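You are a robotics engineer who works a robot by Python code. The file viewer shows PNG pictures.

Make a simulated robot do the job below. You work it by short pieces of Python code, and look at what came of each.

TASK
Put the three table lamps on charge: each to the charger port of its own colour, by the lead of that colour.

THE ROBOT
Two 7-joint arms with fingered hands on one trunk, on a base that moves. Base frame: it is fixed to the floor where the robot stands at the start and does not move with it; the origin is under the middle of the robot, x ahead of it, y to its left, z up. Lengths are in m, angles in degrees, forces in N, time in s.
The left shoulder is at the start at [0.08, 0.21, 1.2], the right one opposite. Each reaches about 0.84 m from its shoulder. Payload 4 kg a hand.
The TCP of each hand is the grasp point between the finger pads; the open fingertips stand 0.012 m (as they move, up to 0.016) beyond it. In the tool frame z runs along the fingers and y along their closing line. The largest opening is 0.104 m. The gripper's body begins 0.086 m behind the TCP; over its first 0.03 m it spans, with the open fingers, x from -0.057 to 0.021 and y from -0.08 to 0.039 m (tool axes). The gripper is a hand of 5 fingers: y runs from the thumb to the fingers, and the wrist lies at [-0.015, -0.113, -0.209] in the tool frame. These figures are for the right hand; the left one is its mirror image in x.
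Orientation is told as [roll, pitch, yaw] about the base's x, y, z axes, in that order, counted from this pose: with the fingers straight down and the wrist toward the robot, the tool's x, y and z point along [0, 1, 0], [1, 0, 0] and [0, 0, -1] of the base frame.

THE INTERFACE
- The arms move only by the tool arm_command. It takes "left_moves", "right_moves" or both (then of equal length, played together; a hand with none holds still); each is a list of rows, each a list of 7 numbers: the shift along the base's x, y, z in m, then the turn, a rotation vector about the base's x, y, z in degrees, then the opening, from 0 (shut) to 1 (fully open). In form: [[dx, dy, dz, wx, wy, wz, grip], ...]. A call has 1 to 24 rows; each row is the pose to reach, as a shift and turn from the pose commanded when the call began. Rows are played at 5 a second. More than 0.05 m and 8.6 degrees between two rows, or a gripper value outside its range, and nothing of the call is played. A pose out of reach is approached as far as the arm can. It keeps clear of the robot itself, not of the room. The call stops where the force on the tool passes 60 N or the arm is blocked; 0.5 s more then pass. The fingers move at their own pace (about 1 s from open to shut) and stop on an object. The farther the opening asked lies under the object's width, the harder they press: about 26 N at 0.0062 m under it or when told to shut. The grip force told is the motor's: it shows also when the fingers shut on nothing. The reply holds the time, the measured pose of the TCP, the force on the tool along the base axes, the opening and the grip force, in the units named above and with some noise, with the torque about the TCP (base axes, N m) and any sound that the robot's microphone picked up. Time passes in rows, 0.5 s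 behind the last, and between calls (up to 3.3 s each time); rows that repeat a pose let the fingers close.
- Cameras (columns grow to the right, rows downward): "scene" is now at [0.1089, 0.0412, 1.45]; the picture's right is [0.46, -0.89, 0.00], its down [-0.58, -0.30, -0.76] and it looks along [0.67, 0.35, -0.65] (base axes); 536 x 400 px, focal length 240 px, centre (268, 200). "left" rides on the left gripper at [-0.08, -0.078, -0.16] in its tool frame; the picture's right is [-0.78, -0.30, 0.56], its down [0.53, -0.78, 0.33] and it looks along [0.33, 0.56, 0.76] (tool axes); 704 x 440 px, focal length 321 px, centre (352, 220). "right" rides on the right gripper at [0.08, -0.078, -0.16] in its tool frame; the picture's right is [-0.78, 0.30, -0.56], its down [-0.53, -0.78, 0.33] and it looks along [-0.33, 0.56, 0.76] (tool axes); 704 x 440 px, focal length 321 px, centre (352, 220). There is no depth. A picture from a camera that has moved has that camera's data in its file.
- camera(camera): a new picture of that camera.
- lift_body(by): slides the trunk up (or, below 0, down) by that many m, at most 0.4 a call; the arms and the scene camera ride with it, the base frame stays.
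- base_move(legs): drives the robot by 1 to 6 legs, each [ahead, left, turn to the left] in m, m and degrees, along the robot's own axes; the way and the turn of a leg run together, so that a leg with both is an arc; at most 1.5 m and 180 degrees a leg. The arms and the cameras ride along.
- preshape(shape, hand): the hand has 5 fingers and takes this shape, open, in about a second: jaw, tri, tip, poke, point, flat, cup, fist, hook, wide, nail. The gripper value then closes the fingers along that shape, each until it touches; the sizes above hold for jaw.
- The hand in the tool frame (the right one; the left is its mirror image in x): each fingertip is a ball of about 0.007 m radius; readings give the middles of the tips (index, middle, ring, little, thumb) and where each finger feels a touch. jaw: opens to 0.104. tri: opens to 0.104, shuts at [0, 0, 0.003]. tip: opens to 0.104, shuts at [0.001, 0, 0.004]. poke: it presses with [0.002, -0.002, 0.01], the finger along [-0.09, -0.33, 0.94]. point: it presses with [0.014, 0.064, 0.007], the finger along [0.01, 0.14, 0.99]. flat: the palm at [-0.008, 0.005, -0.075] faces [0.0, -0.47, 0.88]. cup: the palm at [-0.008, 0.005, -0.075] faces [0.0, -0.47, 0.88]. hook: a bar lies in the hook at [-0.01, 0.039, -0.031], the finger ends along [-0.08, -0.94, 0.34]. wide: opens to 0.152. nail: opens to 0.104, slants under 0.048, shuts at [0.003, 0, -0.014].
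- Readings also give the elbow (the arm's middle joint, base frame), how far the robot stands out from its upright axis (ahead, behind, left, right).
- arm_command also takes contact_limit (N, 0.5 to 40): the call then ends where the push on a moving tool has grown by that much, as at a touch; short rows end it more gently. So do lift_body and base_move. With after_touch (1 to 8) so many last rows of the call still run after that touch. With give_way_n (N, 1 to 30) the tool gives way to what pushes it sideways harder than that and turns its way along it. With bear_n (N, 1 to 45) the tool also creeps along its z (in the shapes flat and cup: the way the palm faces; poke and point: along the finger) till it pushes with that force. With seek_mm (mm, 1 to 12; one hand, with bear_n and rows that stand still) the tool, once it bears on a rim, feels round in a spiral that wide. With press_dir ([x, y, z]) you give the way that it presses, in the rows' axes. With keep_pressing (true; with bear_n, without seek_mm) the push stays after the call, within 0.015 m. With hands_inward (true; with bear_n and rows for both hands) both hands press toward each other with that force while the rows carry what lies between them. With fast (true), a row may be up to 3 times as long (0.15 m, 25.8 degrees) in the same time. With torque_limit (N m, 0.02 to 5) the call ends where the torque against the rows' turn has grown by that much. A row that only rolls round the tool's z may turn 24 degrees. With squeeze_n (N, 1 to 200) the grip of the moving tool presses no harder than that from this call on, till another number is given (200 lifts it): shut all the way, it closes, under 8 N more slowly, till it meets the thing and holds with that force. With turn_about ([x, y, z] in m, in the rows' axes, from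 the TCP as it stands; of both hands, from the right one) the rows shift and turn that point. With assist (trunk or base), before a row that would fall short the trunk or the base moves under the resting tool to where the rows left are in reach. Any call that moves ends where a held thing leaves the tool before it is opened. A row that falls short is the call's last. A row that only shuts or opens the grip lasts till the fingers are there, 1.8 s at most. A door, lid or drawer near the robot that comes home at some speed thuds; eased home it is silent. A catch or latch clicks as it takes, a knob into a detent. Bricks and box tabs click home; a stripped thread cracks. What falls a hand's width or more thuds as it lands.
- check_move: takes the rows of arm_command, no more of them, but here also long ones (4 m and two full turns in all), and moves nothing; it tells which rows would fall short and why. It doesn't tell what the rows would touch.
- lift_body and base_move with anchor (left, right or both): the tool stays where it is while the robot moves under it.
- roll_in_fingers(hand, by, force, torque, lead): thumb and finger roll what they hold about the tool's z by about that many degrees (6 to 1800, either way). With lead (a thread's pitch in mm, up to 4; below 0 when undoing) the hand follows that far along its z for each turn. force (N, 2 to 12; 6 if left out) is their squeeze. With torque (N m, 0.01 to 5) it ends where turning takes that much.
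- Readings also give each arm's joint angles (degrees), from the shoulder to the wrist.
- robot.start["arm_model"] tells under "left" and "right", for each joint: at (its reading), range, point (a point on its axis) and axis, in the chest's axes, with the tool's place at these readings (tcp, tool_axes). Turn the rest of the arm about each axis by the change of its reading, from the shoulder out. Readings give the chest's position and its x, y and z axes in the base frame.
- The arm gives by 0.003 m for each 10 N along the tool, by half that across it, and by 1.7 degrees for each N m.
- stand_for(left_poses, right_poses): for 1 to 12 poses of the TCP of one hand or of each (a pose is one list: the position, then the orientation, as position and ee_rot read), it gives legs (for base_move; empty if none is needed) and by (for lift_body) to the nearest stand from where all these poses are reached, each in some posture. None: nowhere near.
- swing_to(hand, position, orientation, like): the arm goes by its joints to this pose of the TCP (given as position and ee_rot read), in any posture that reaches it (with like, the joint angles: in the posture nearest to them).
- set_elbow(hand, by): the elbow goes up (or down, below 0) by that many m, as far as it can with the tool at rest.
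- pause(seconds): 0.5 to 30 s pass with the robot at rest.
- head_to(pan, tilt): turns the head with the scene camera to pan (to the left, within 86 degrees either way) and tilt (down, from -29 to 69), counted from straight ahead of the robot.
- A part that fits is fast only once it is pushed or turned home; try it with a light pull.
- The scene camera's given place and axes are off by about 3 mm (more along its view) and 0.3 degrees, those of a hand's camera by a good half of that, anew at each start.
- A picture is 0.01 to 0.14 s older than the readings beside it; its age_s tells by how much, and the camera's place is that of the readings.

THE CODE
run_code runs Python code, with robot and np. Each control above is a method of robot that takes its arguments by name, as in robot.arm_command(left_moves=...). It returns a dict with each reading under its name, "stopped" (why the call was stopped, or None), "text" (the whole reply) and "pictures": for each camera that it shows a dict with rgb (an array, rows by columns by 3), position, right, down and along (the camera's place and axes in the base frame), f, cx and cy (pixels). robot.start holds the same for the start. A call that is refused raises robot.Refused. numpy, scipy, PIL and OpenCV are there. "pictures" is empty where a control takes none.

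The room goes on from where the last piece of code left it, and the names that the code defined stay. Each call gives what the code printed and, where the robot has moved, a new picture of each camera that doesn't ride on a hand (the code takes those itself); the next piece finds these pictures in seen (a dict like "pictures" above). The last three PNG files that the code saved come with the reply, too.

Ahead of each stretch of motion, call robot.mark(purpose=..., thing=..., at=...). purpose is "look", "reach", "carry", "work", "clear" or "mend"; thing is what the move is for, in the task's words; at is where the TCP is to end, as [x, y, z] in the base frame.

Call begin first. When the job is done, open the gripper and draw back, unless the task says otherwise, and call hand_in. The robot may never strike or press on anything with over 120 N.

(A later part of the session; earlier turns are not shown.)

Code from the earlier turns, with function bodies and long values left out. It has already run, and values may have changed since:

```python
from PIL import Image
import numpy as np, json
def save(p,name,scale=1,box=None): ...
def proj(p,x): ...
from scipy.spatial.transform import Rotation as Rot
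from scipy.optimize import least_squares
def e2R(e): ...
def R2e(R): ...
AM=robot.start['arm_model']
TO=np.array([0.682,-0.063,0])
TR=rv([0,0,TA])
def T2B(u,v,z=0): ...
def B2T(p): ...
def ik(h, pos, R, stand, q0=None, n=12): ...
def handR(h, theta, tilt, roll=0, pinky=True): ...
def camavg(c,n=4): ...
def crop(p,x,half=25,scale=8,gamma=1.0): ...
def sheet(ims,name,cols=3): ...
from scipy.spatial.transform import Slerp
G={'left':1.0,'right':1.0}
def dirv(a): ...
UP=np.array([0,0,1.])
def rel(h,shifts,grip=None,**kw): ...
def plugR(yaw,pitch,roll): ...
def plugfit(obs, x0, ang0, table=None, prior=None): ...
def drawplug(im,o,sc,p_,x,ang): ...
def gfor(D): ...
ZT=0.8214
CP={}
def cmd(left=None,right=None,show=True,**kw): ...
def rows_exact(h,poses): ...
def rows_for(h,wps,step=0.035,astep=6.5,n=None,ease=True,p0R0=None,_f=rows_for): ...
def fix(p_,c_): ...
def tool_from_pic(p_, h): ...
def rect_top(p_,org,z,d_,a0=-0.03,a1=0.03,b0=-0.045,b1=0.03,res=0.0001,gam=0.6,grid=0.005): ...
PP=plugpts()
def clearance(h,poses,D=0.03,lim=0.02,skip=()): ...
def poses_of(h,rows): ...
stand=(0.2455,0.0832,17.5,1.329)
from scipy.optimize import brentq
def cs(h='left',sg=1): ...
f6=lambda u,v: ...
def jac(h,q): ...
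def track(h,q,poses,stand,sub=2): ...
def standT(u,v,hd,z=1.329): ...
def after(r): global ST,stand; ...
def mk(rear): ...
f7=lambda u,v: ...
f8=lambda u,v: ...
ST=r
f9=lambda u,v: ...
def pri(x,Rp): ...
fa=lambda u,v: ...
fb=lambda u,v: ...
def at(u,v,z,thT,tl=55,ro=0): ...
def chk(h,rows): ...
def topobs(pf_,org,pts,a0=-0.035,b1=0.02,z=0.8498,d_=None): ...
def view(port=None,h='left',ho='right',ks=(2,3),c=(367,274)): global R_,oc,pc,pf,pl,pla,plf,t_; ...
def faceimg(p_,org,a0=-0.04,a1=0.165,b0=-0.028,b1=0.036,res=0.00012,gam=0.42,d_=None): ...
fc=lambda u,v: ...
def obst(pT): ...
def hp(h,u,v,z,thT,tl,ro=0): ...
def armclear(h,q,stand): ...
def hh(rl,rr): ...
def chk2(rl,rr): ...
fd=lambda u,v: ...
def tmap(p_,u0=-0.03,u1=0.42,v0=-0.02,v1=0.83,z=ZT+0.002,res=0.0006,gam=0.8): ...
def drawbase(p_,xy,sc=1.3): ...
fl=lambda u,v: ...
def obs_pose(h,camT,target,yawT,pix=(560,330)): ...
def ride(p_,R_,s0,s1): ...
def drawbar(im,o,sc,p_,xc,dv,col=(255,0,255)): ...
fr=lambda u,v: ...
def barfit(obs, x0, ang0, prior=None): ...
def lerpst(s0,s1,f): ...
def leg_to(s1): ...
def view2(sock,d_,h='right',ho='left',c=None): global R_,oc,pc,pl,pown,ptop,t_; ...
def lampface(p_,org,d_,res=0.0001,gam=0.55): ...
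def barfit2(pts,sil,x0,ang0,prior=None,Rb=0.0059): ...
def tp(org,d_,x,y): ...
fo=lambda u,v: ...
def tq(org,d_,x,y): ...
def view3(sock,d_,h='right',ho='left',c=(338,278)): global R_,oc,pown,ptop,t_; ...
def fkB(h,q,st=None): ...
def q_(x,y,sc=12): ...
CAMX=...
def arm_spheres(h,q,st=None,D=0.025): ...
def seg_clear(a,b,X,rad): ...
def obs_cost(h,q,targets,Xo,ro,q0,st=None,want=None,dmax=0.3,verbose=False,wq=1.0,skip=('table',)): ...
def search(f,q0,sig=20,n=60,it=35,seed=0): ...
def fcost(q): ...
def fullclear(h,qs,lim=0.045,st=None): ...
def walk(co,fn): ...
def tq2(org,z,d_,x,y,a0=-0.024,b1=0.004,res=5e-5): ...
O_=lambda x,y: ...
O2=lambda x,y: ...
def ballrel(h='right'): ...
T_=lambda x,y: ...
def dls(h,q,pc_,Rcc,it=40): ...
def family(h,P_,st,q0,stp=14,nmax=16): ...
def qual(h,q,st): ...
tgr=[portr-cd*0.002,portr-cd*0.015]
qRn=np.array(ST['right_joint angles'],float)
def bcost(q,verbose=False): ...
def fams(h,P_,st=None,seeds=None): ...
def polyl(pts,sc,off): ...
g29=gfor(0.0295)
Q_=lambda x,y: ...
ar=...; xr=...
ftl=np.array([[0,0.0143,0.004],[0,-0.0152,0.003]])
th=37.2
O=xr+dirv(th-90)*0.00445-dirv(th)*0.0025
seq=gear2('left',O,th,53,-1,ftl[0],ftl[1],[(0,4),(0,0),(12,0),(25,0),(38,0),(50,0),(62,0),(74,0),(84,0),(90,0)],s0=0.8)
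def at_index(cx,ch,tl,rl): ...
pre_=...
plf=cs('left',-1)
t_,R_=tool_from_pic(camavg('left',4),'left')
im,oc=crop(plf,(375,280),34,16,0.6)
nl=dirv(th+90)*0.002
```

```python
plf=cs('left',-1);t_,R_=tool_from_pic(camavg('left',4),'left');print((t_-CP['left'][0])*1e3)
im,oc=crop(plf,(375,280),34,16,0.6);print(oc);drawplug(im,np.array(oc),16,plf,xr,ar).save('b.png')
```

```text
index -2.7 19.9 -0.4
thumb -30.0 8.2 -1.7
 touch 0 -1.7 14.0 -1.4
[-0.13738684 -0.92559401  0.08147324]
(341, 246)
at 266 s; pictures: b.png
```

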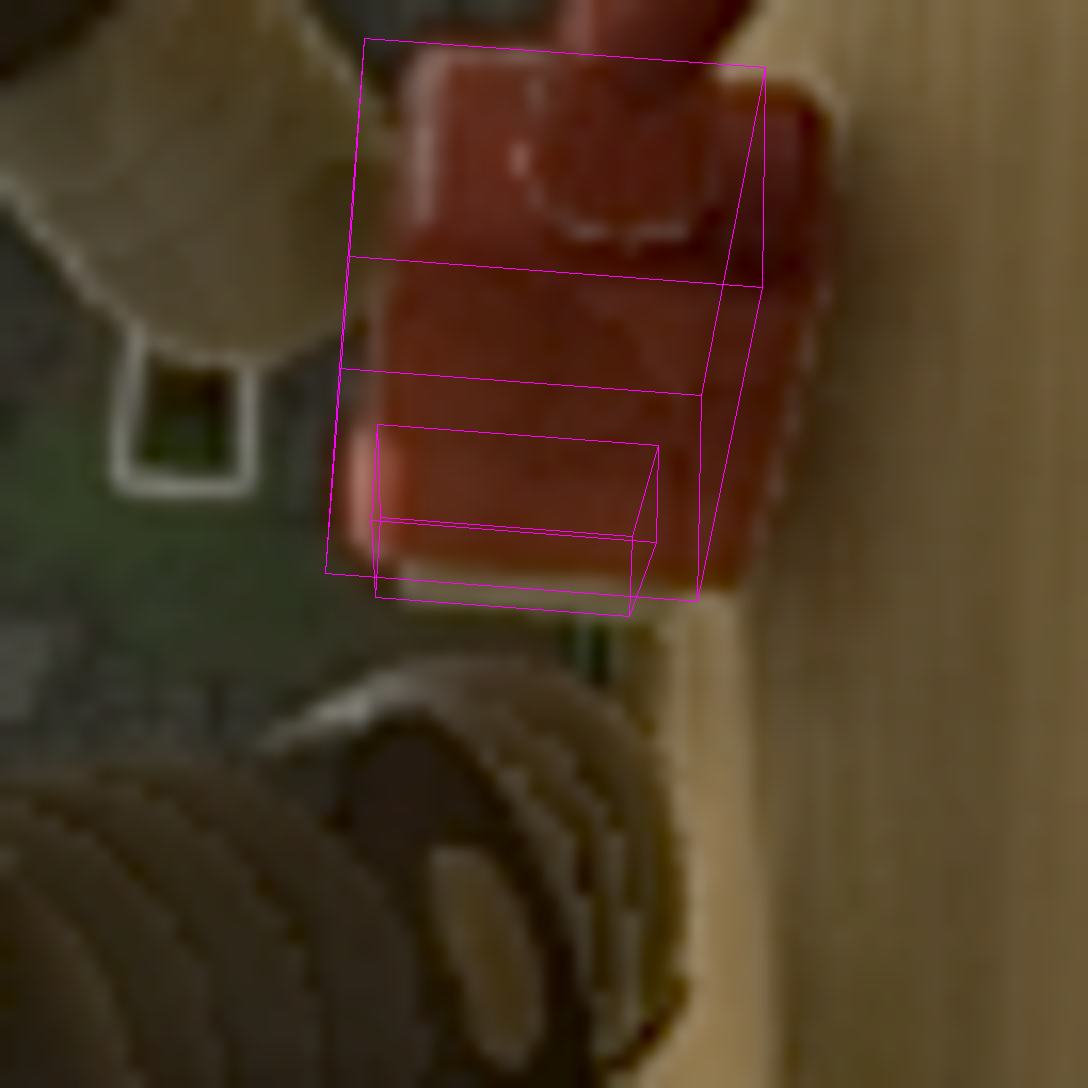

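```python
base_=seq[1];rows=[list(p_-base_[0])+list(np.degrees(Rot.from_matrix(Rh@base_[1].T).as_rotvec()))+[G['left']] for p_,Rh,_ in seq[2:]]
r=cmd(left=rows)
```

```text
t 267.8 stopped: None {}
  left [0.7125, 0.122, 0.8337] [52.8, -0.9, -53.0] F [0.5, 0.0, 0.2] T [0.01, -0.03, 0.01] w 0.0116 gf 0.1
     q [27.3, -27.3, -24.5, 118.7, -7.9, -31.7, -68.2] elbowT [-0.38   0.334  0.933] tips [-0.0006, 0.0146, 0.0054] [0.0002, -0.0162, 0.0024]
   >> left joints allow a turn about the tool's z of: [100.0, 0.0]
at 268 s; pictures: scene
```

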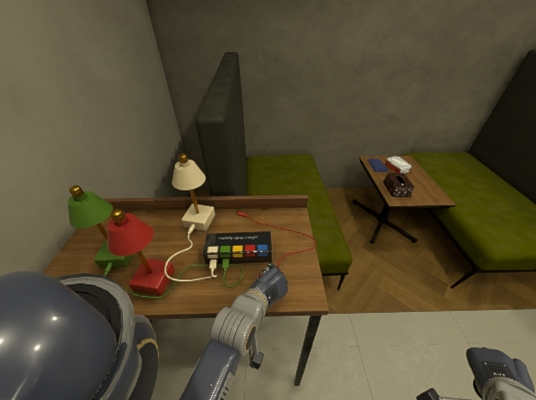

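```python
plf=cs('left',-1);pl=camavg('left',5);t_,R_=tool_from_pic(pl,'left');print((t_-CP['left'][0])*1e3)
im,oc=crop(plf,(367,274),30,18,0.6);print(oc);im.save('b.png');save(pl,'a.png',2)
```

```text
index 21.2 7.2 1.8
thumb -9.6 9.1 0.1
[ 1.44008094  0.00259952 -0.1770457 ]
(337, 244)
at 268 s; pictures: b.png, a.png
```

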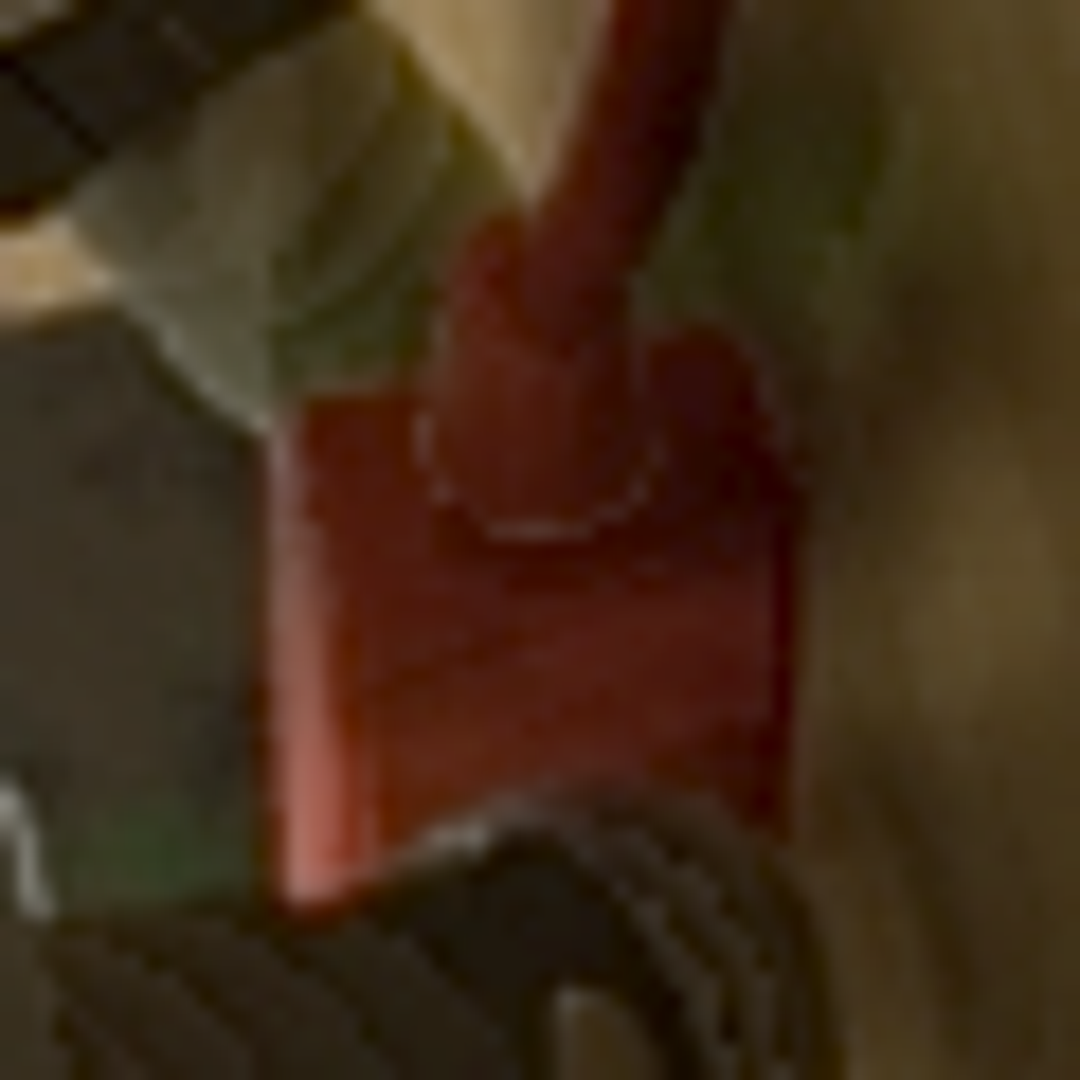

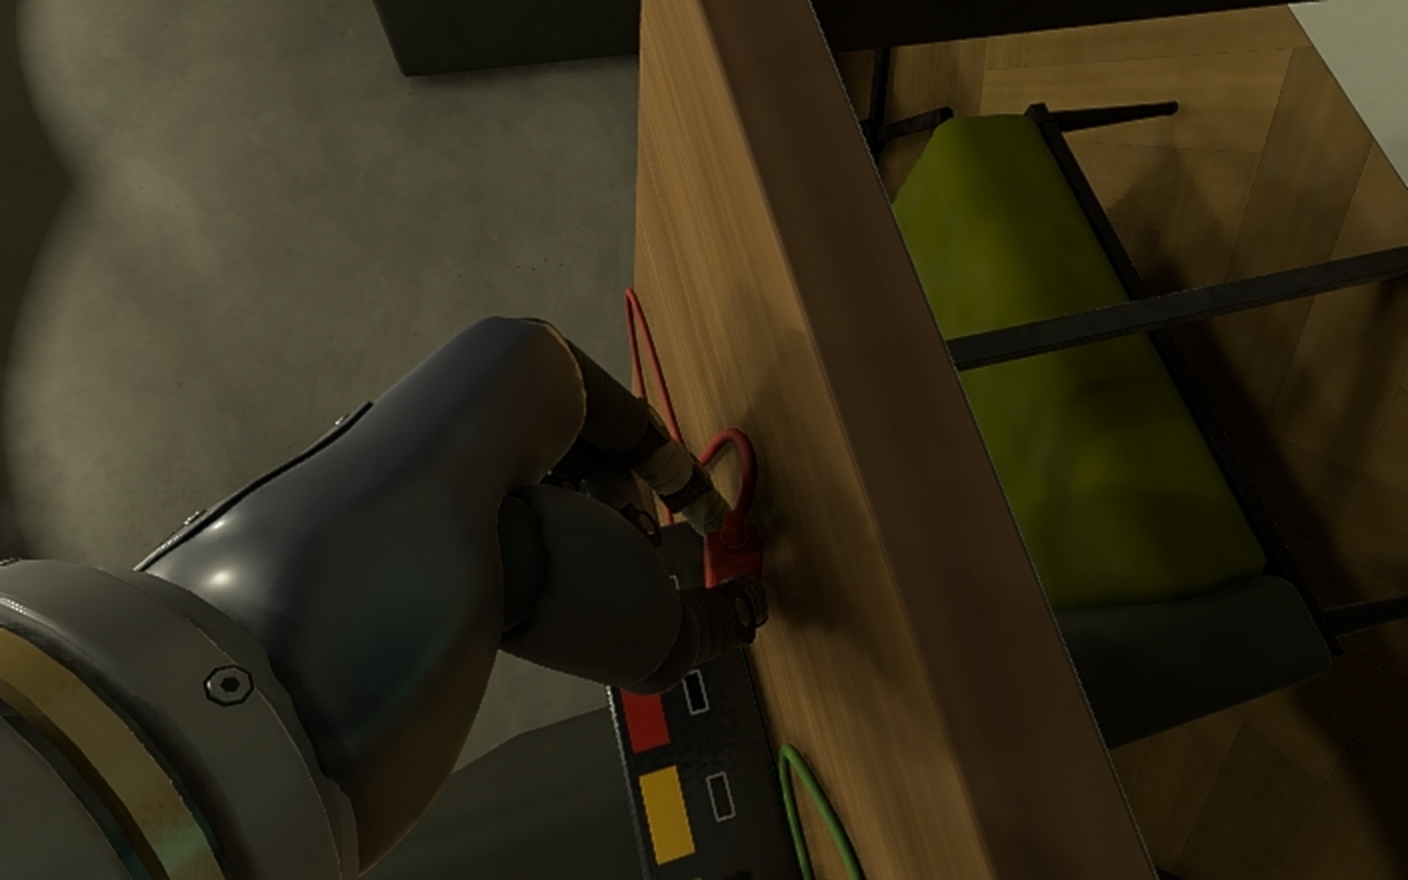

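```python
Q_=lambda x,y:(oc[0]+x/18,oc[1]+y/18)
obs=[(plf,'rbr',Q_(268,402)),(plf,'rtr',Q_(335,672)),(plf,'rtl',Q_(812,560)),(plf,'rbl',Q_(738,308)),(plf,'ftr',Q_(285,925)),(plf,'boot',Q_(535,290))]
x0_=xr+dirv(th-90)*0.008
for pr_ in (lambda x,Rp:[((x[:3]-x0_)@dirv(th))*1000],lambda x,Rp:[((x[:3]-x0_)@dirv(th))*200]):
    x2,a2,res=plugfit(obs,x0_,[th,0,-90],prior=pr_)
    print(B2T(x2).round(4),a2.round(1),res,((x2-O)@dirv(th-90)*1e3).round(1),((x2-O)@dirv(th)*1e3).round(1))
im,oc=crop(plf,(367,274),30,18,0.6);drawplug(im,np.array(oc),18,plf,x2,a2).save('b.png')
```

```text
[0.0907 0.1672 0.8271] [ 34.3  -0.1 -86.3] [-0.1 -1.4 -0.2 -1.5 -0.6 -0.3 -0.8 -0.9  0.6  1.2  1.1  2.9 -0.1] 6.3 2.4
[0.0896 0.1673 0.8273] [ 34.2  -0.2 -86.3] [-0.1 -1.5 -0.2 -1.4 -0.5 -0.2 -0.7 -1.   0.6  1.2  1.1  2.9 -0.2] 5.8 1.4
at 268 s; pictures: b.png
```

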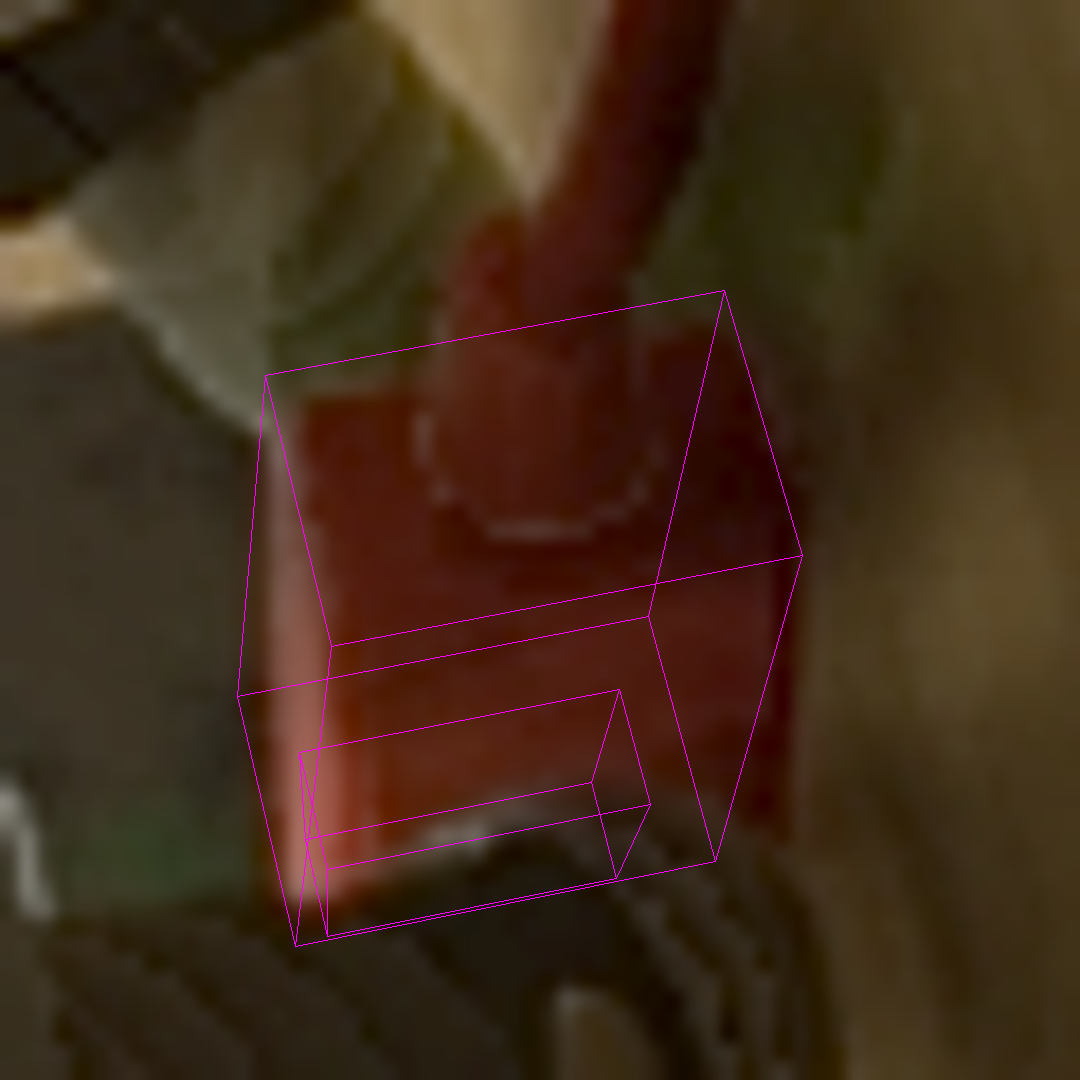

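```python
pl=camavg('left',16);plf=fix(pl,'left')
A_=pl['rgb'][244:304,337:397].astype(float)
g_=A_.mean(2);i1=Image.fromarray(np.clip((g_-8)/60,0,1).__pow__(0.7).__mul__(255).astype('u1')).resize((960,960),Image.BICUBIC).convert('RGB')
i2=Image.fromarray((255*np.clip(A_/110,0,1)**0.6).astype('u1')).resize((960,960),Image.BICUBIC)
sheet([i1,i2],'a.png')
```

```text
at 268 s; pictures: a.png
```

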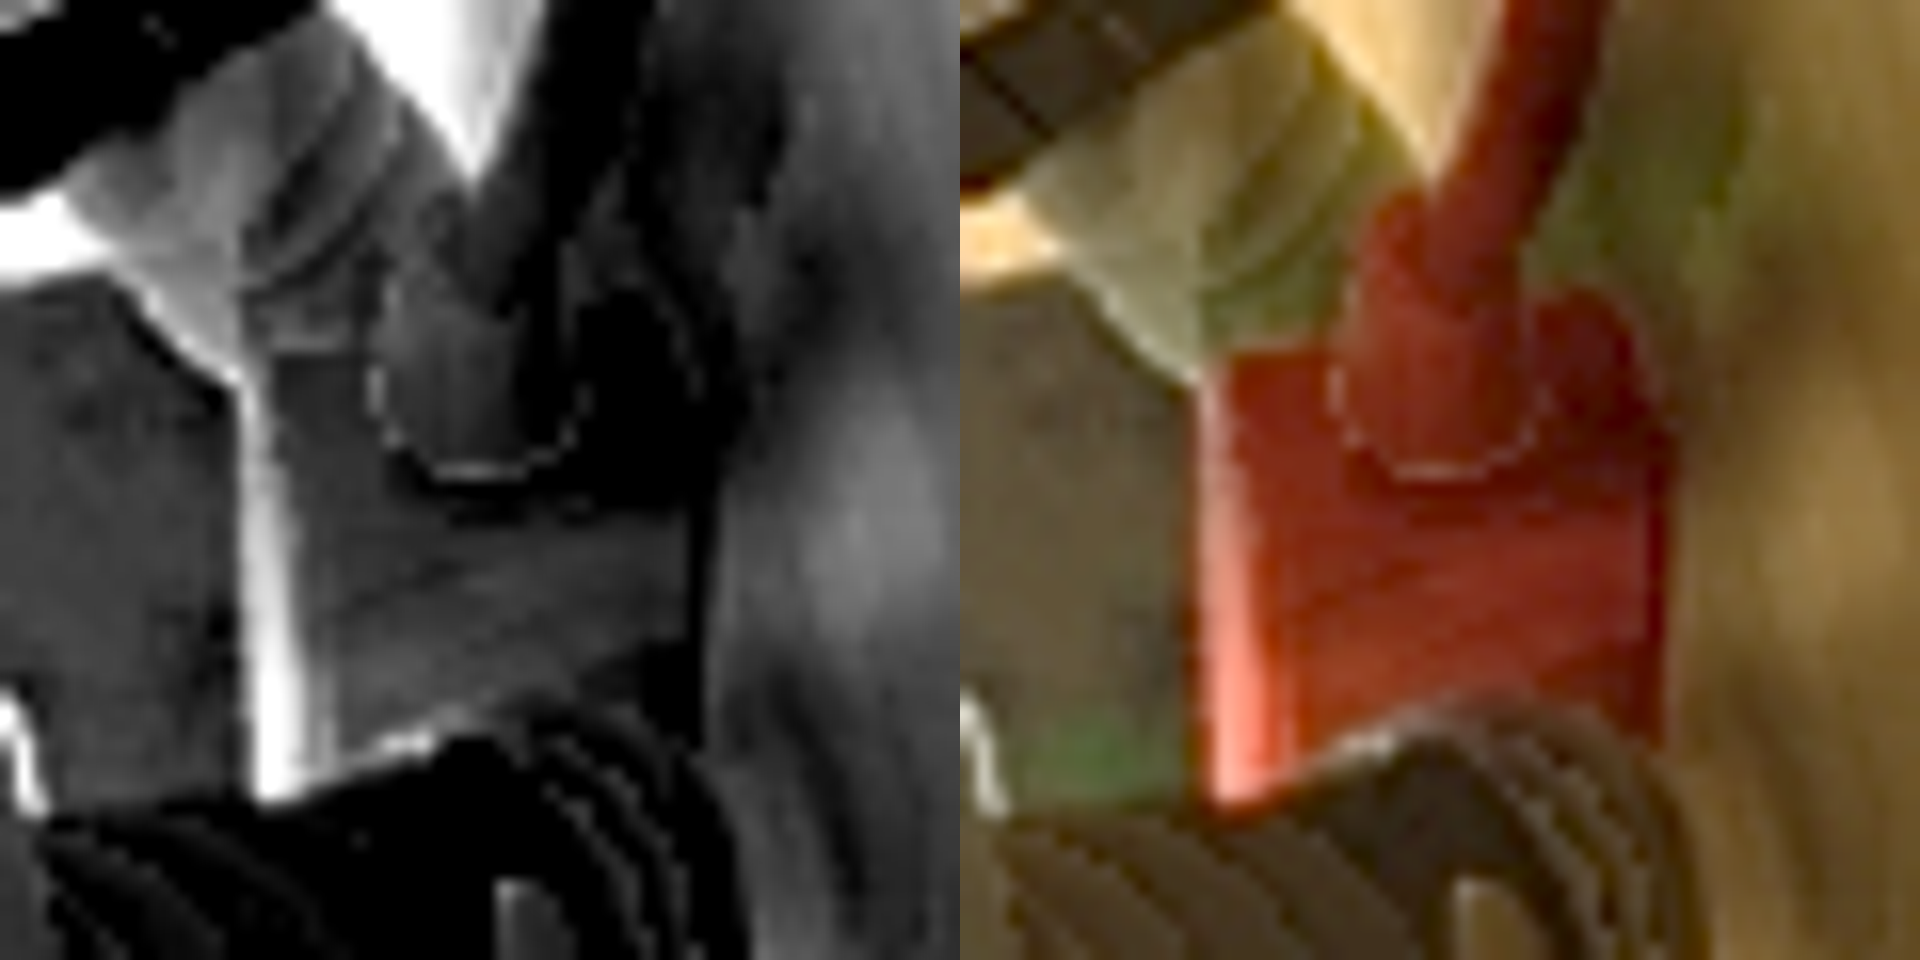

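```python
def plugfit2(obs,lines,x0,ang0,prior=None):
    def f(x):
        Rp=plugR(*x[3:]);r=[proj(p_,x[:3]+Rp@PP[nm])-np.array(uv) for p_,nm,uv in obs]
        for p_,(n1,n2),uv in lines:
            a_,b_=proj(p_,x[:3]+Rp@PP[n1]),proj(p_,x[:3]+Rp@PP[n2]);d_=(b_-a_)/np.linalg.norm(b_-a_);w=np.array(uv)-a_;r.append([d_[0]*w[1]-d_[1]*w[0]])
        if prior is not None: r.append(prior(x,Rp))
        return np.concatenate(r)
    o_=least_squares(f,np.r_[x0,ang0],x_scale=[1e-3]*3+[1]*3);return o_.x[:3],o_.x[3:],o_.fun.round(1)
Q_=lambda x,y:(337+x/16,244+y/16)
obs=[(plf,'rbr',Q_(238,350)),(plf,'rtr',Q_(295,595)),(plf,'rtl',Q_(728,505)),(plf,'rbl',Q_(662,268)),(plf,'boot',Q_(470,265)),(plf,'bootb',Q_(478,385))]
lines=[(plf,('rtl','ftl'),Q_(708,740)),(plf,('rbr','fbr'),Q_(243,790)),(plf,('rtr','ftr'),Q_(305,790))]
for w in (1000,200):
    x2,a2,res=plugfit2(obs,lines,x0_,[th+10,0,-90],prior=lambda x,Rp:[((x[:3]-x0_)@dirv(th))*w])
    print(B2T(x2).round(4),a2.round(1),res,((x2-O)@dirv(th-90)*1e3).round(1),((x2-O)@dirv(th)*1e3).round(1))
im,oc=crop(plf,(367,274),30,18,0.5);drawplug(im,np.array(oc),18,plf,x2,a2).save('b.png')
```

```text
[0.0895 0.1694 0.8268] [ 43.2  -0.9 -85.9] [ 0.3 -0.   0.3 -1.5 -0.5 -1.1 -0.8  0.2  0.8  0.7  0.   2.  -0.8  0.8 -0.1 -0.4] 3.8 2.1
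[0.0844 0.1699 0.8278] [ 43.   -1.1 -85.9] [-0.1 -0.1 -0.  -1.2 -0.1 -1.  -0.5 -0.1  0.8  0.5  0.   2.  -0.3  0.6 -0.3 -1. ] 1.6 -2.6
at 268 s; pictures: b.png
```

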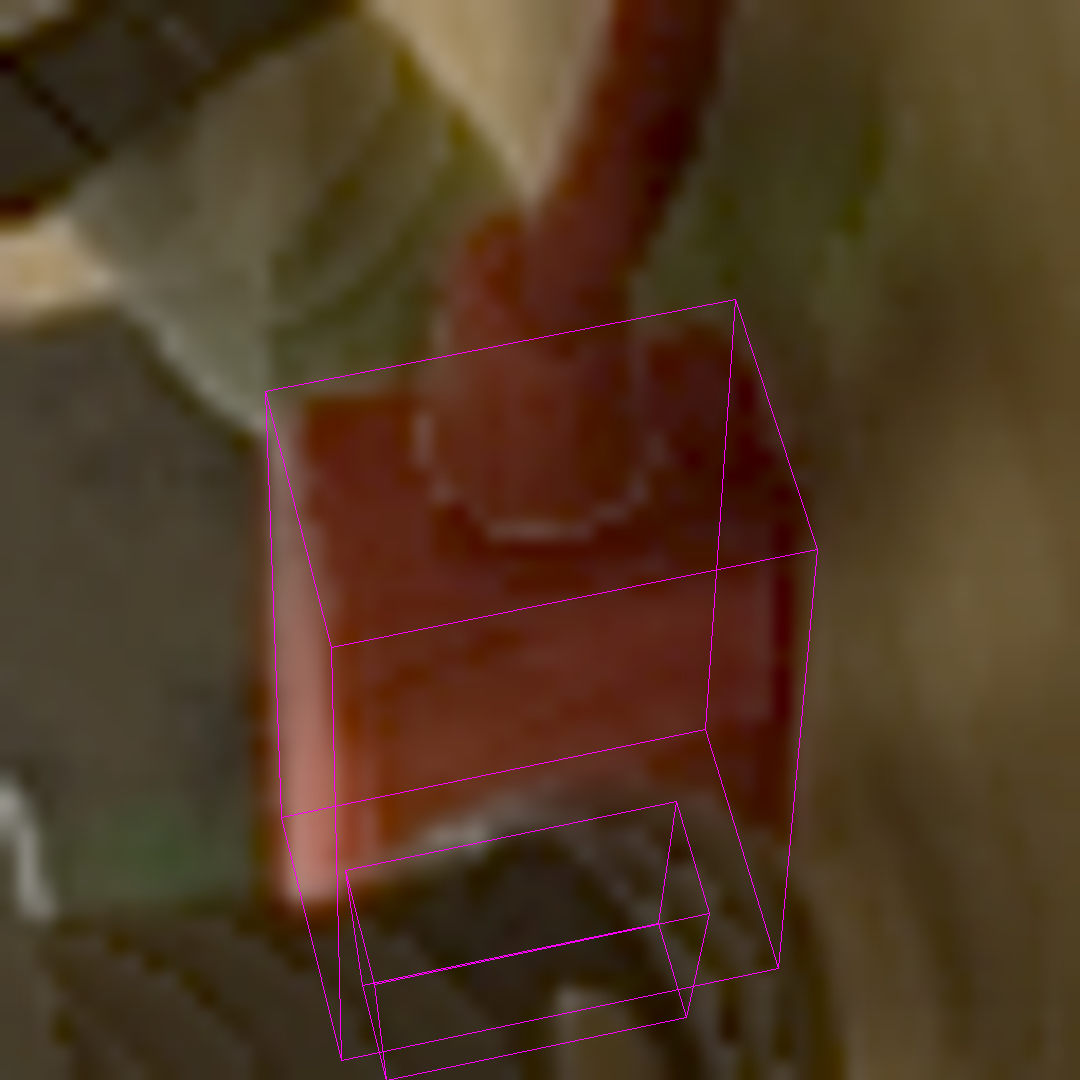

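```python
s2=stand;qLn=np.array(ST['left_joint angles'],float)
lposes=[CP['left'],hp('left',0.085,0.183,ZT+0.017,27,50,-26)]+[hp('left',0.088+0.038*f,0.168+0.041*f,0.845,27-25*f,50,0) for f in (0.5,1)]
lq=[o_[0] for o_ in track('left',qLn,lposes,stand)]
XX=[arm_spheres('left',q) for q in lq];Xall=np.concatenate([x[0] for x in XX]);rall=np.concatenate([x[1] for x in XX])
spotB=T2B(0.094,0.172,ZT+0.012)
def bcost(q,verbose=False):
    X,rad,p_,R_,pts=arm_spheres('right',q,s2,0.014);c=p_+R_@CAMX['right'][0];A=CAMX['right'][1]@R_.T;pT=B2T(p_);info={}
    pen=200*(max(0,0.175-pT[0])+max(0,pT[0]-0.205)+max(0,0.172-pT[1])+max(0,pT[1]-0.3)+abs(pT[2]-0.889))
    an=np.degrees(np.arccos(-R_[2,2]));pen+=max(0,an-20)*0.1;info['lean']=round(an)
    ob={k:(v_-rad).min() for k,v_ in obst((X-TO)@TR).items() if k!='charger'};m=min(ob.values());pen+=max(0,0.04-m)*300;info['clear']=(min(ob,key=ob.get),round(m,3))
    m=(np.linalg.norm(X[:,None]-Xall[None],axis=2)-rad[:,None]-rall[None]).min();pen+=max(0,0.03-m)*200;info['other']=round(m,3);px=[]
    for t,(Xo_,ro_) in zip(tgr+[spotB],[XX[3][:2],XX[3][:2],XX[0][:2]]):
        w=A@(t-c);u,v=352+321*w[0]/max(w[2],1e-3),220+321*w[1]/max(w[2],1e-3);pen+=(max(0,70-u)+max(0,u-634)+max(0,60-v)+max(0,v-380))*0.02;px.append((round(u),round(v)))
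        t2=t+(c-t)*0.012/np.linalg.norm(c-t);pen+=max(0,0.014-seg_clear(c,t,X[:24],rad[:24]))*300+max(0,0.002-seg_clear(c,t2,Xo_,ro_))*300
    cT=B2T(c);pen+=max(0,cT[0]-0.13)*100+abs(cT[0]-0.122)*5+abs(cT[1]-0.195)*5
    rg=np.array(AM['right']['range']);pen+=(np.maximum(0,rg[:,0]+15-q)+np.maximum(0,q-rg[:,1]+15)).sum()*0.2+max(0,30-q[3])*0.1+np.linalg.norm(q-qRn)*0.002
    info.update(pix=px,cam=cT.round(3),tcp=pT.round(3),elbow=B2T(pts[3]).round(3),e=R2e(R_).round(0))
    return (pen,info) if verbose else pen
qRn=np.array(ST['right_joint angles'],float)
q0_=ik('right',T2B(0.192,0.175,0.889),e2R([15,-5,15]),s2,q0=np.array([-40,40,0,60,0,-50,20.]),n=1);print(q0_)
bb=[]
for sd in range(3):
    b=search(bcost,q0_[0][0],sig=7,seed=sd,it=30);bb.append(b);print(b[0].round(2),b[1].round(0),bcost(b[1],True)[1])
```

```text
[(array([-46.,  51.,  -1.,  52.,  -2., -59.,  26.]), array([-0.21,  0.02,  0.99]))]
0.36 [-44.  66.   8.  30.   8. -70.  -9.] {'lean': 13, 'clear': ('table', np.float64(0.056)), 'other': np.float64(0.034), 'pix': [(255, 280), (239, 293), (227, 379)], 'cam': array([0.107, 0.195, 1.07 ]), 'tcp': array([0.176, 0.173, 0.889]), 'elbow': array([-0.17 ,  0.029,  1.052]), 'e': array([11.,  8., 41.])}
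0.43 [-45.  66.   7.  31.   4. -69.  -7.] {'lean': 11, 'clear': ('table', np.float64(0.056)), 'other': np.float64(0.034), 'pix': [(250, 278), (234, 292), (221, 378)], 'cam': array([0.106, 0.207, 1.067]), 'tcp': array([0.177, 0.172, 0.889]), 'elbow': array([-0.171,  0.033,  1.053]), 'e': array([ 7.,  8., 40.])}
0.37 [-41.  66.  -4.  30.  18. -69.  -6.] {'lean': 14, 'clear': ('table', np.float64(0.056)), 'other': np.float64(0.034), 'pix': [(258, 281), (242, 294), (231, 380)], 'cam': array([0.108, 0.193, 1.071]), 'tcp': array([0.175, 0.173, 0.889]), 'elbow': array([-0.166,  0.01 ,  1.05 ]), 'e': array([12.,  8., 41.])}
at 268 s; pictures: none, as the robot has not moved
```

```python
Rbr=e2R([11,8,41]);pbr=T2B(0.178,0.174,0.889)
Rm_=Slerp([0,1],Rot.from_matrix([CP['right'][1],Rbr]))
rowsR=rows_for('right',[(T2B(-0.10,-0.19,0.95),Rm_(0.25).as_matrix(),0.08),(T2B(0.08,0.0,0.98),Rm_(0.7).as_matrix(),0.04),(T2B(0.165,0.14,0.94),Rbr,0.0),(pbr+UP*0.025,Rbr,0.0)],step=0.04)
trr=track('right',ST['right_joint angles'],poses_of('right',rowsR),stand)
Xl,rl_,_,_,_=arm_spheres('left',qLn)
print(len(rowsR),chk('right',rowsR),trr[-1],fullclear('right',[o_[0] for o_ in trr]),min((np.linalg.norm(arm_spheres('right',o_[0])[0][:,None]-Xl[None],axis=2)-arm_spheres('right',o_[0])[1][:,None]-rl_[None]).min() for o_ in trr))
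if len(rowsR)<=24 and chk('right',rowsR).startswith('every'):
    robot.mark(purpose='reach',thing='charger (to hold it down, and to watch the red plug from above)',at=list(map(float,pbr+UP*0.025)))
    r=cmd(right=rowsR,squeeze_n=6)
```

```text
19 every row is in reach (array([-38.,  69., -17.,  30.,  28., -70.,  -2.]), array([-0.154, -0.007,  1.066]), 0.0) {'charger': (0.019, 0, 18)} 0.06676204536422224
t 272.8 stopped: None {}
  right [0.8006, 0.1558, 0.9128] [10.7, 8.0, 40.9] F [0.7, -0.6, 0.0] T [-0.01, 0.01, -0.03] w 0.0 gf 6.1
     q [-38.2, 68.5, -15.6, 31.9, 26.4, -70.9, -2.1] elbowT [-0.158 -0.007  1.062] tips [0.0005, 0.0048, 0.0031] [-0.0012, -0.0059, 0.0039]
   >> right joints allow a turn about the tool's z of: [50.0, -30.0]
at 273 s; pictures: scene
```

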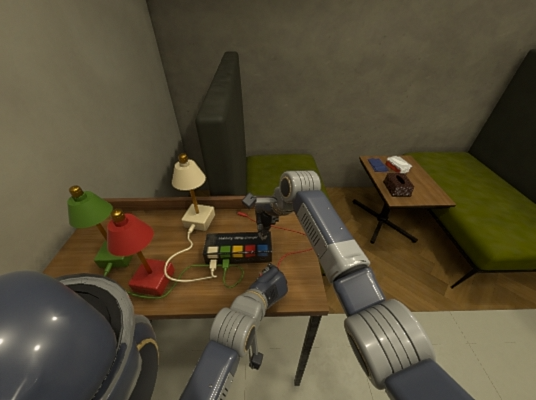

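```python
pc=camavg('right',8);pf=fix(pc,'right');save(pc,'a.png',2)
orgS=T2B(0.09,0.17,ZT+0.0155)
rect_top(pf,orgS,ZT+0.0155,dirv(th),a0=-0.04,a1=0.05,b0=-0.045,b1=0.035,res=0.00008,gam=0.6).save('b.png')
```

```text
at 273 s; pictures: a.png, b.png
```

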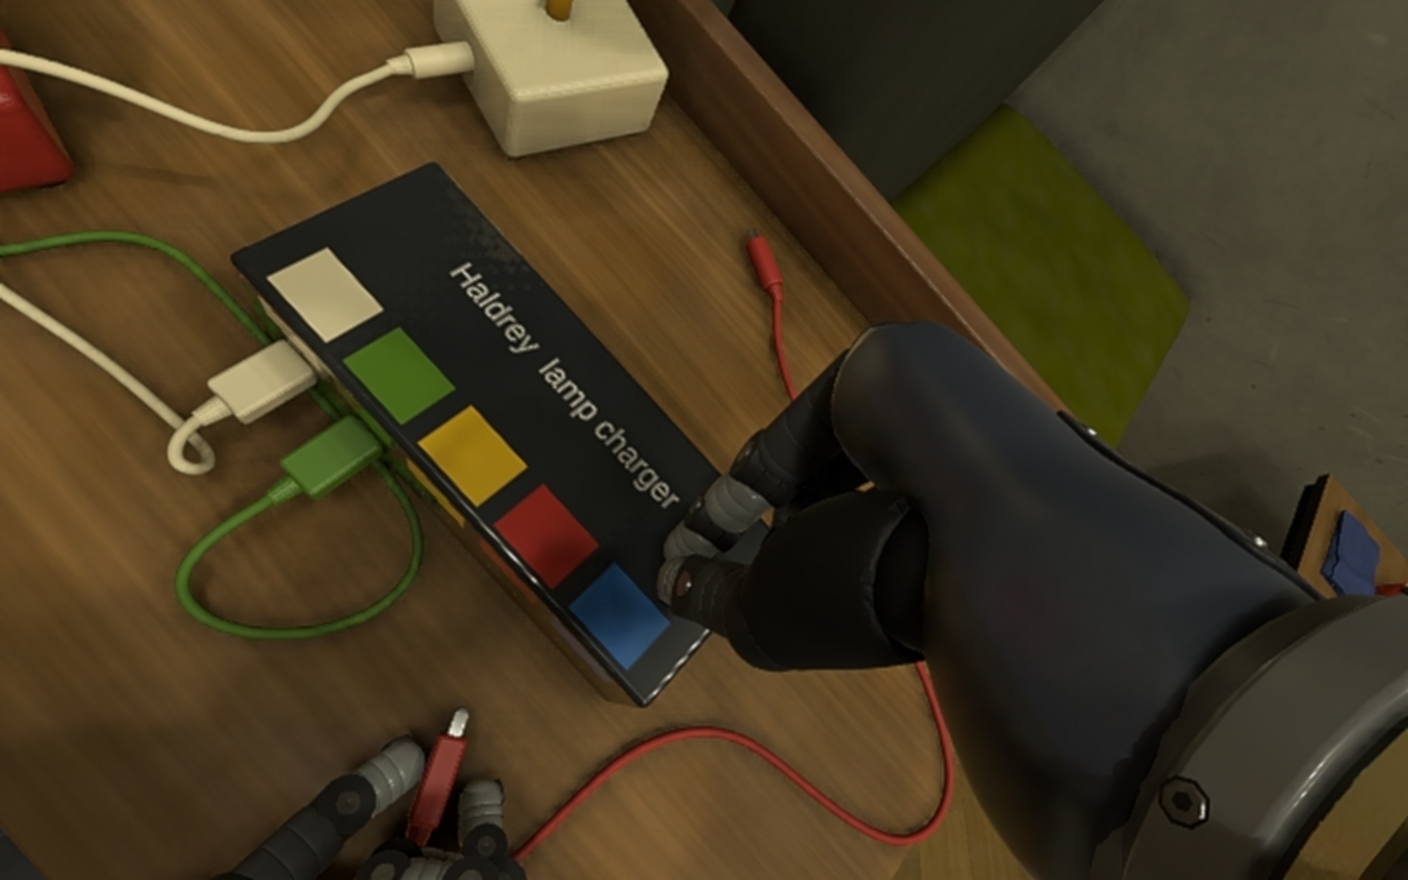

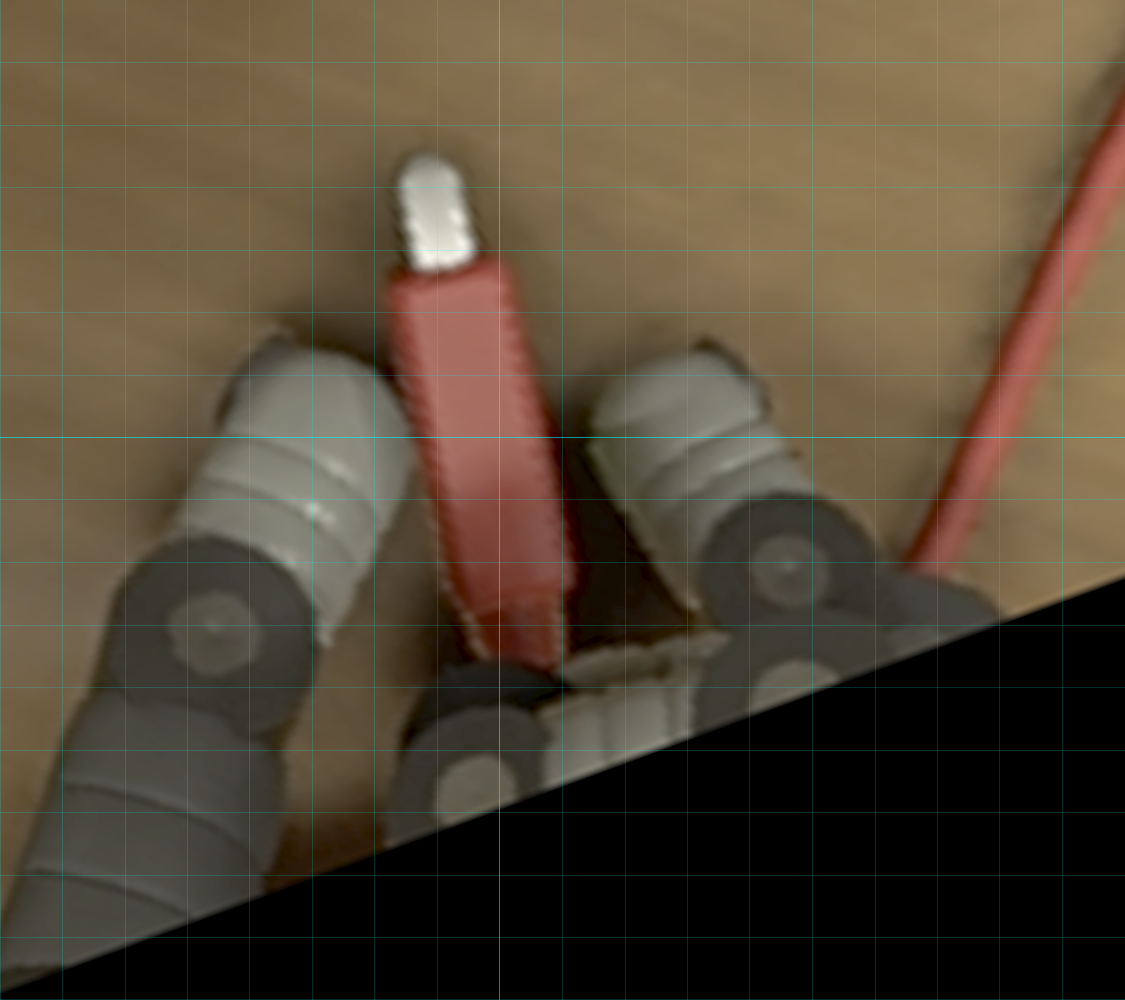

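```python
pC,RC=CP['left'];midc=pC+RC@np.array([0,-0.0005,0.0035]);print('mid z',midc[2]-ZT)
xc=midc+dirv(37+90)*0.0019+dirv(37)*0.0007;th=49.2
O=xc+dirv(th-90)*0.0048-dirv(th)*0.0025;O[2]=ZT
g26=gfor(0.0263);fi=np.array([0,0.0128,0.004]);ft_=np.array([0,-0.0135,0.003])
def at_idx(cx,ch,tl,rl,yaw=None,ax=0,f_=fi,g_=g26):
    Rh=handR('left',th if yaw is None else yaw,tl,rl);return (O+dirv(th-90)*cx/1e3+dirv(th)*ax/1e3+UP*ch/1e3-Rh@f_,Rh,g_)
pre_=[at_idx(10,12,53,-3,40,0,ftl[0],g29),at_idx(8.5,19,52,-9,44,0,ftl[0],g29),at_idx(5,25,51,-15,47),at_idx(-0.5,27,50,-20),at_idx(-6,26,50,-23),at_idx(-6,26,50,-23)]
for (p_,Rh,g_) in [(pC,RC,g29)]+pre_: print([(float(((p_+Rh@f_-O)@dirv(th-90)*1e3).round(1)),float((((p_+Rh@f_)[2]-ZT)*1e3).round(1)),float(((p_+Rh@f_-O)@dirv(th)*1e3).round(1))) for f_ in ((fi,ft_) if g_==g26 else ftl)])
rows=rows_exact('left',pre_);print(chk('left',rows),clearance('left',poses_of('left',rows),0.027,0.03))
robot.mark(purpose='mend',thing='red lead, flat plug (roll it flat, second try)',at=list(map(float,pre_[-1][0])))
r=cmd(left=rows,squeeze_n=3)
```

```text
mid z 0.008747729232868373
[(11.5, 8.7, -1.3), (-17.6, 8.7, 4.1)]
[(10.0, 12.0, -0.0), (-19.2, 11.1, 3.9)]
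[(8.5, 19.0, -0.0), (-20.7, 15.0, 1.9)]
[(5.0, 25.0, 0.0), (-20.6, 18.8, 0.2)]
[(-0.5, 27.0, -0.0), (-25.4, 18.6, -0.8)]
[(-6.0, 26.0, -0.0), (-30.5, 16.3, -0.8)]
[(-6.0, 26.0, -0.0), (-30.5, 16.3, -0.8)]
every row is in reach {'table': (0.011, 'iDIP', 0)}
t 275.7 stopped: None {}
  left [0.701, 0.1316, 0.8457] [49.8, -23.1, -40.9] F [0.2, -0.2, -1.6] T [0.0, 0.0, -0.01] w 0.0084 gf 0.0
     q [24.1, -36.5, -18.9, 116.4, -29.4, -5.5, -27.9] elbowT [-0.42   0.345  0.962] tips [-0.0013, 0.0134, 0.0047] [0.0, -0.0134, 0.0022]
   >> left joints allow a turn about the tool's z of: [160.0, 0.0]
at 276 s; pictures: scene
```

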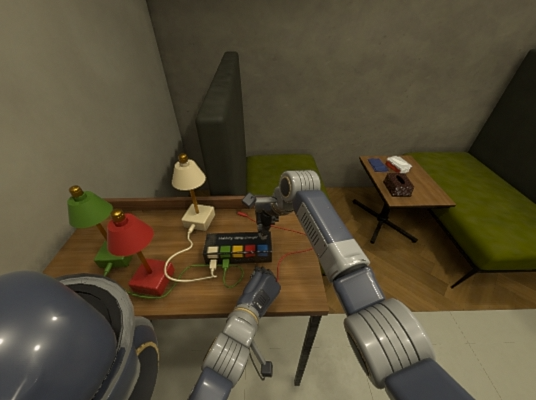

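```python
def look2h(zt=0.0155,c=(375,280)):
    global pc,pf,pl,plf,oc
    pc=camavg('right',6);pf=fix(pc,'right');pl=camavg('left',8);plf=fix(pl,'left')
    rect_top(pf,orgS,ZT+zt,dirv(th),a0=-0.04,a1=0.04,b0=-0.03,b1=0.035,res=0.00008,gam=0.6).save('a.png')
    im,oc=crop(plf,c,34,16,0.55);print(oc);im.save('b.png')
look2h()
```

```text
(341, 246)
at 278 s; pictures: a.png, b.png
```

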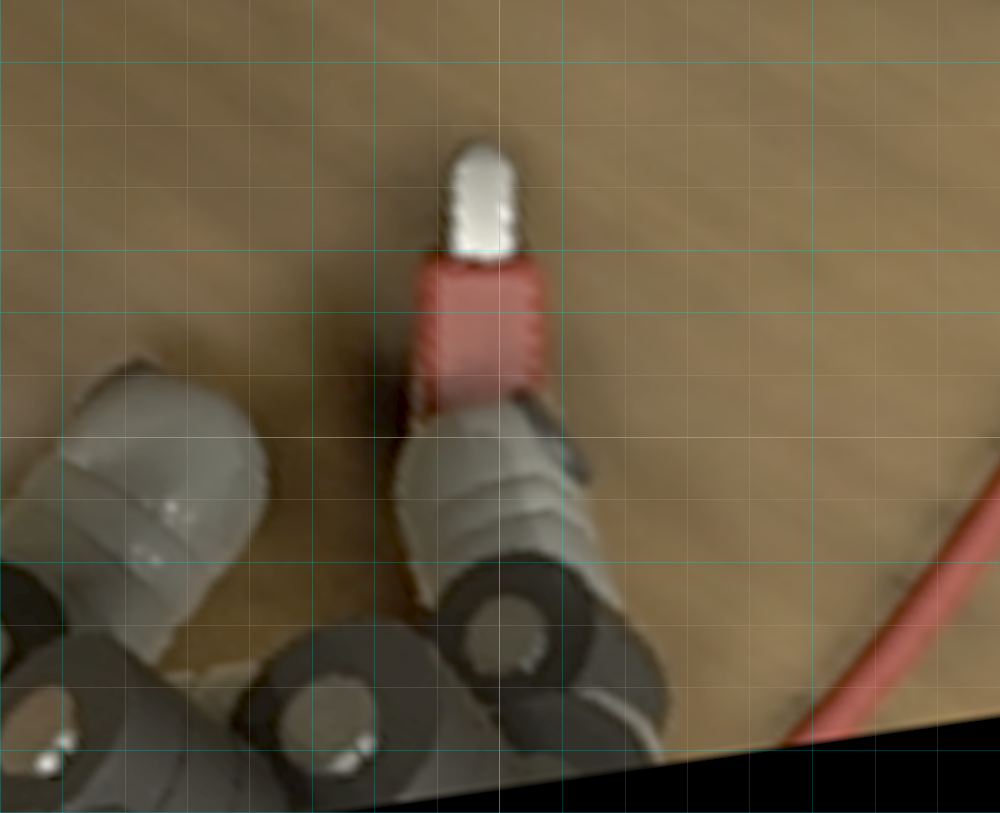

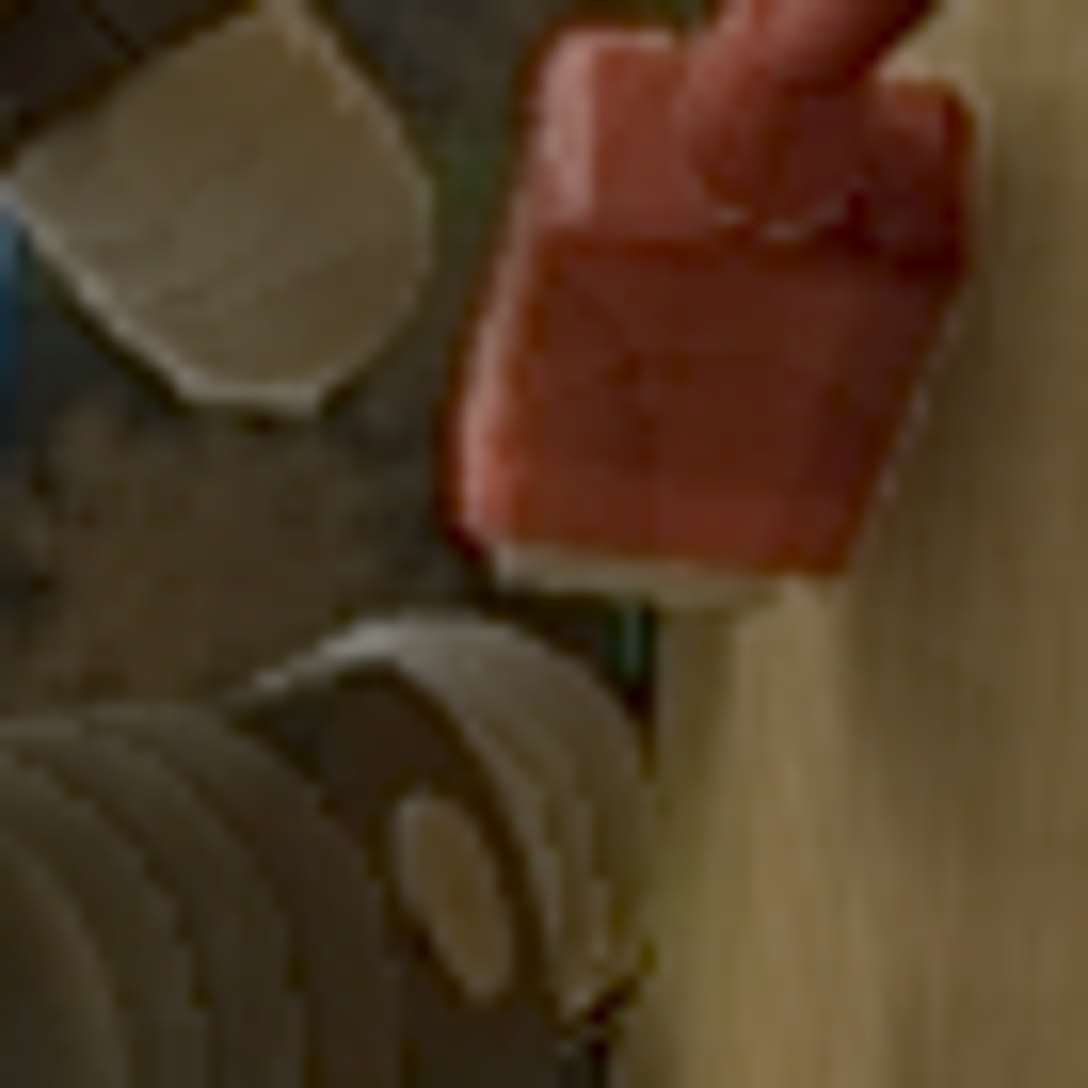

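```python
nl=dirv(th+90)*0.001+dirv(th)*0.0008
r=rel('left',[nl-UP*z for z in (0.001,0.0025,0.0035,0.0043,0.005,0.0053)],contact_limit=4)
```

```text
t 279.7 stopped: None {}
  left [0.7002, 0.1315, 0.8407] [49.9, -23.2, -41.1] F [-0.1, 0.1, 2.3] T [0.0, -0.04, 0.02] w 0.0109 gf 0.0
     q [24.5, -36.8, -18.7, 115.5, -29.5, -4.1, -27.9] elbowT [-0.42   0.34   0.959] tips [0.0001, 0.0144, 0.0036] [0.0, -0.0134, 0.0022]
   >> left_touch: [[-0.0043, 0.0142, 0.0118], -, -, -, -]
   >> left joints allow a turn about the tool's z of: [160.0, 0.0]
at 280 s; pictures: scene
```

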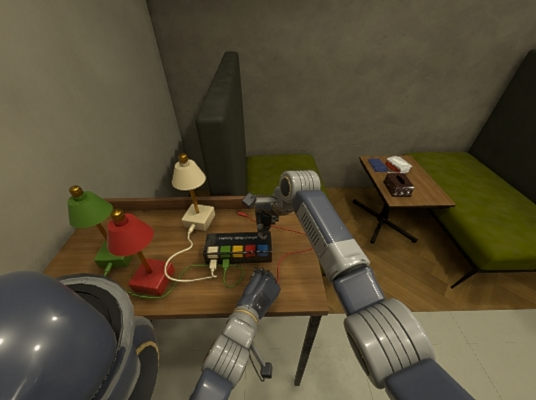

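```python
look2h()
WP=[(-6,20.5,None),(-3.5,21.3,10.6),(-0.7,22.0,10.8),(2.2,22.2,10.9),(6.3,21.6,10.4),(10.4,20.2,9.4),(14,18.0,8.5),(16.6,15.7,8.1),(18.4,12.9,7.8)]
seq=[]
for cx,ch,tz in WP:
    lam=23 if tz is None else brentq(lambda l:ch+1000*(handR('left',th,50,-l)@(ft_-fi))[2]-tz,-10,45)
    P_=at_idx(cx,ch,50,-lam);seq.append(P_);X=P_[0]+P_[1]@ft_-O;print(cx,ch,round(lam,1),'thumb',(X@dirv(th-90)*1e3).round(1),(X[2]*1e3).round(1))
print(clearance('left',[s[:2] for s in seq],0.0263,0.03))
```

```text
(341, 246)
-6 20.5 23 thumb -30.5 10.8
-3.5 21.3 25.4 thumb -27.5 10.6
-0.7 22.0 26.6 thumb -24.5 10.8
2.2 22.2 26.8 thumb -21.6 10.9
6.3 21.6 26.6 thumb -17.5 10.4
10.4 20.2 25.6 thumb -13.6 9.4
14 18.0 22.6 thumb -10.5 8.5
16.6 15.7 18.2 thumb -8.6 8.1
18.4 12.9 12.6 thumb -7.4 7.8
{'table': (0.005, 'tIP', 5)}
at 282 s; pictures: a.png, b.png
```

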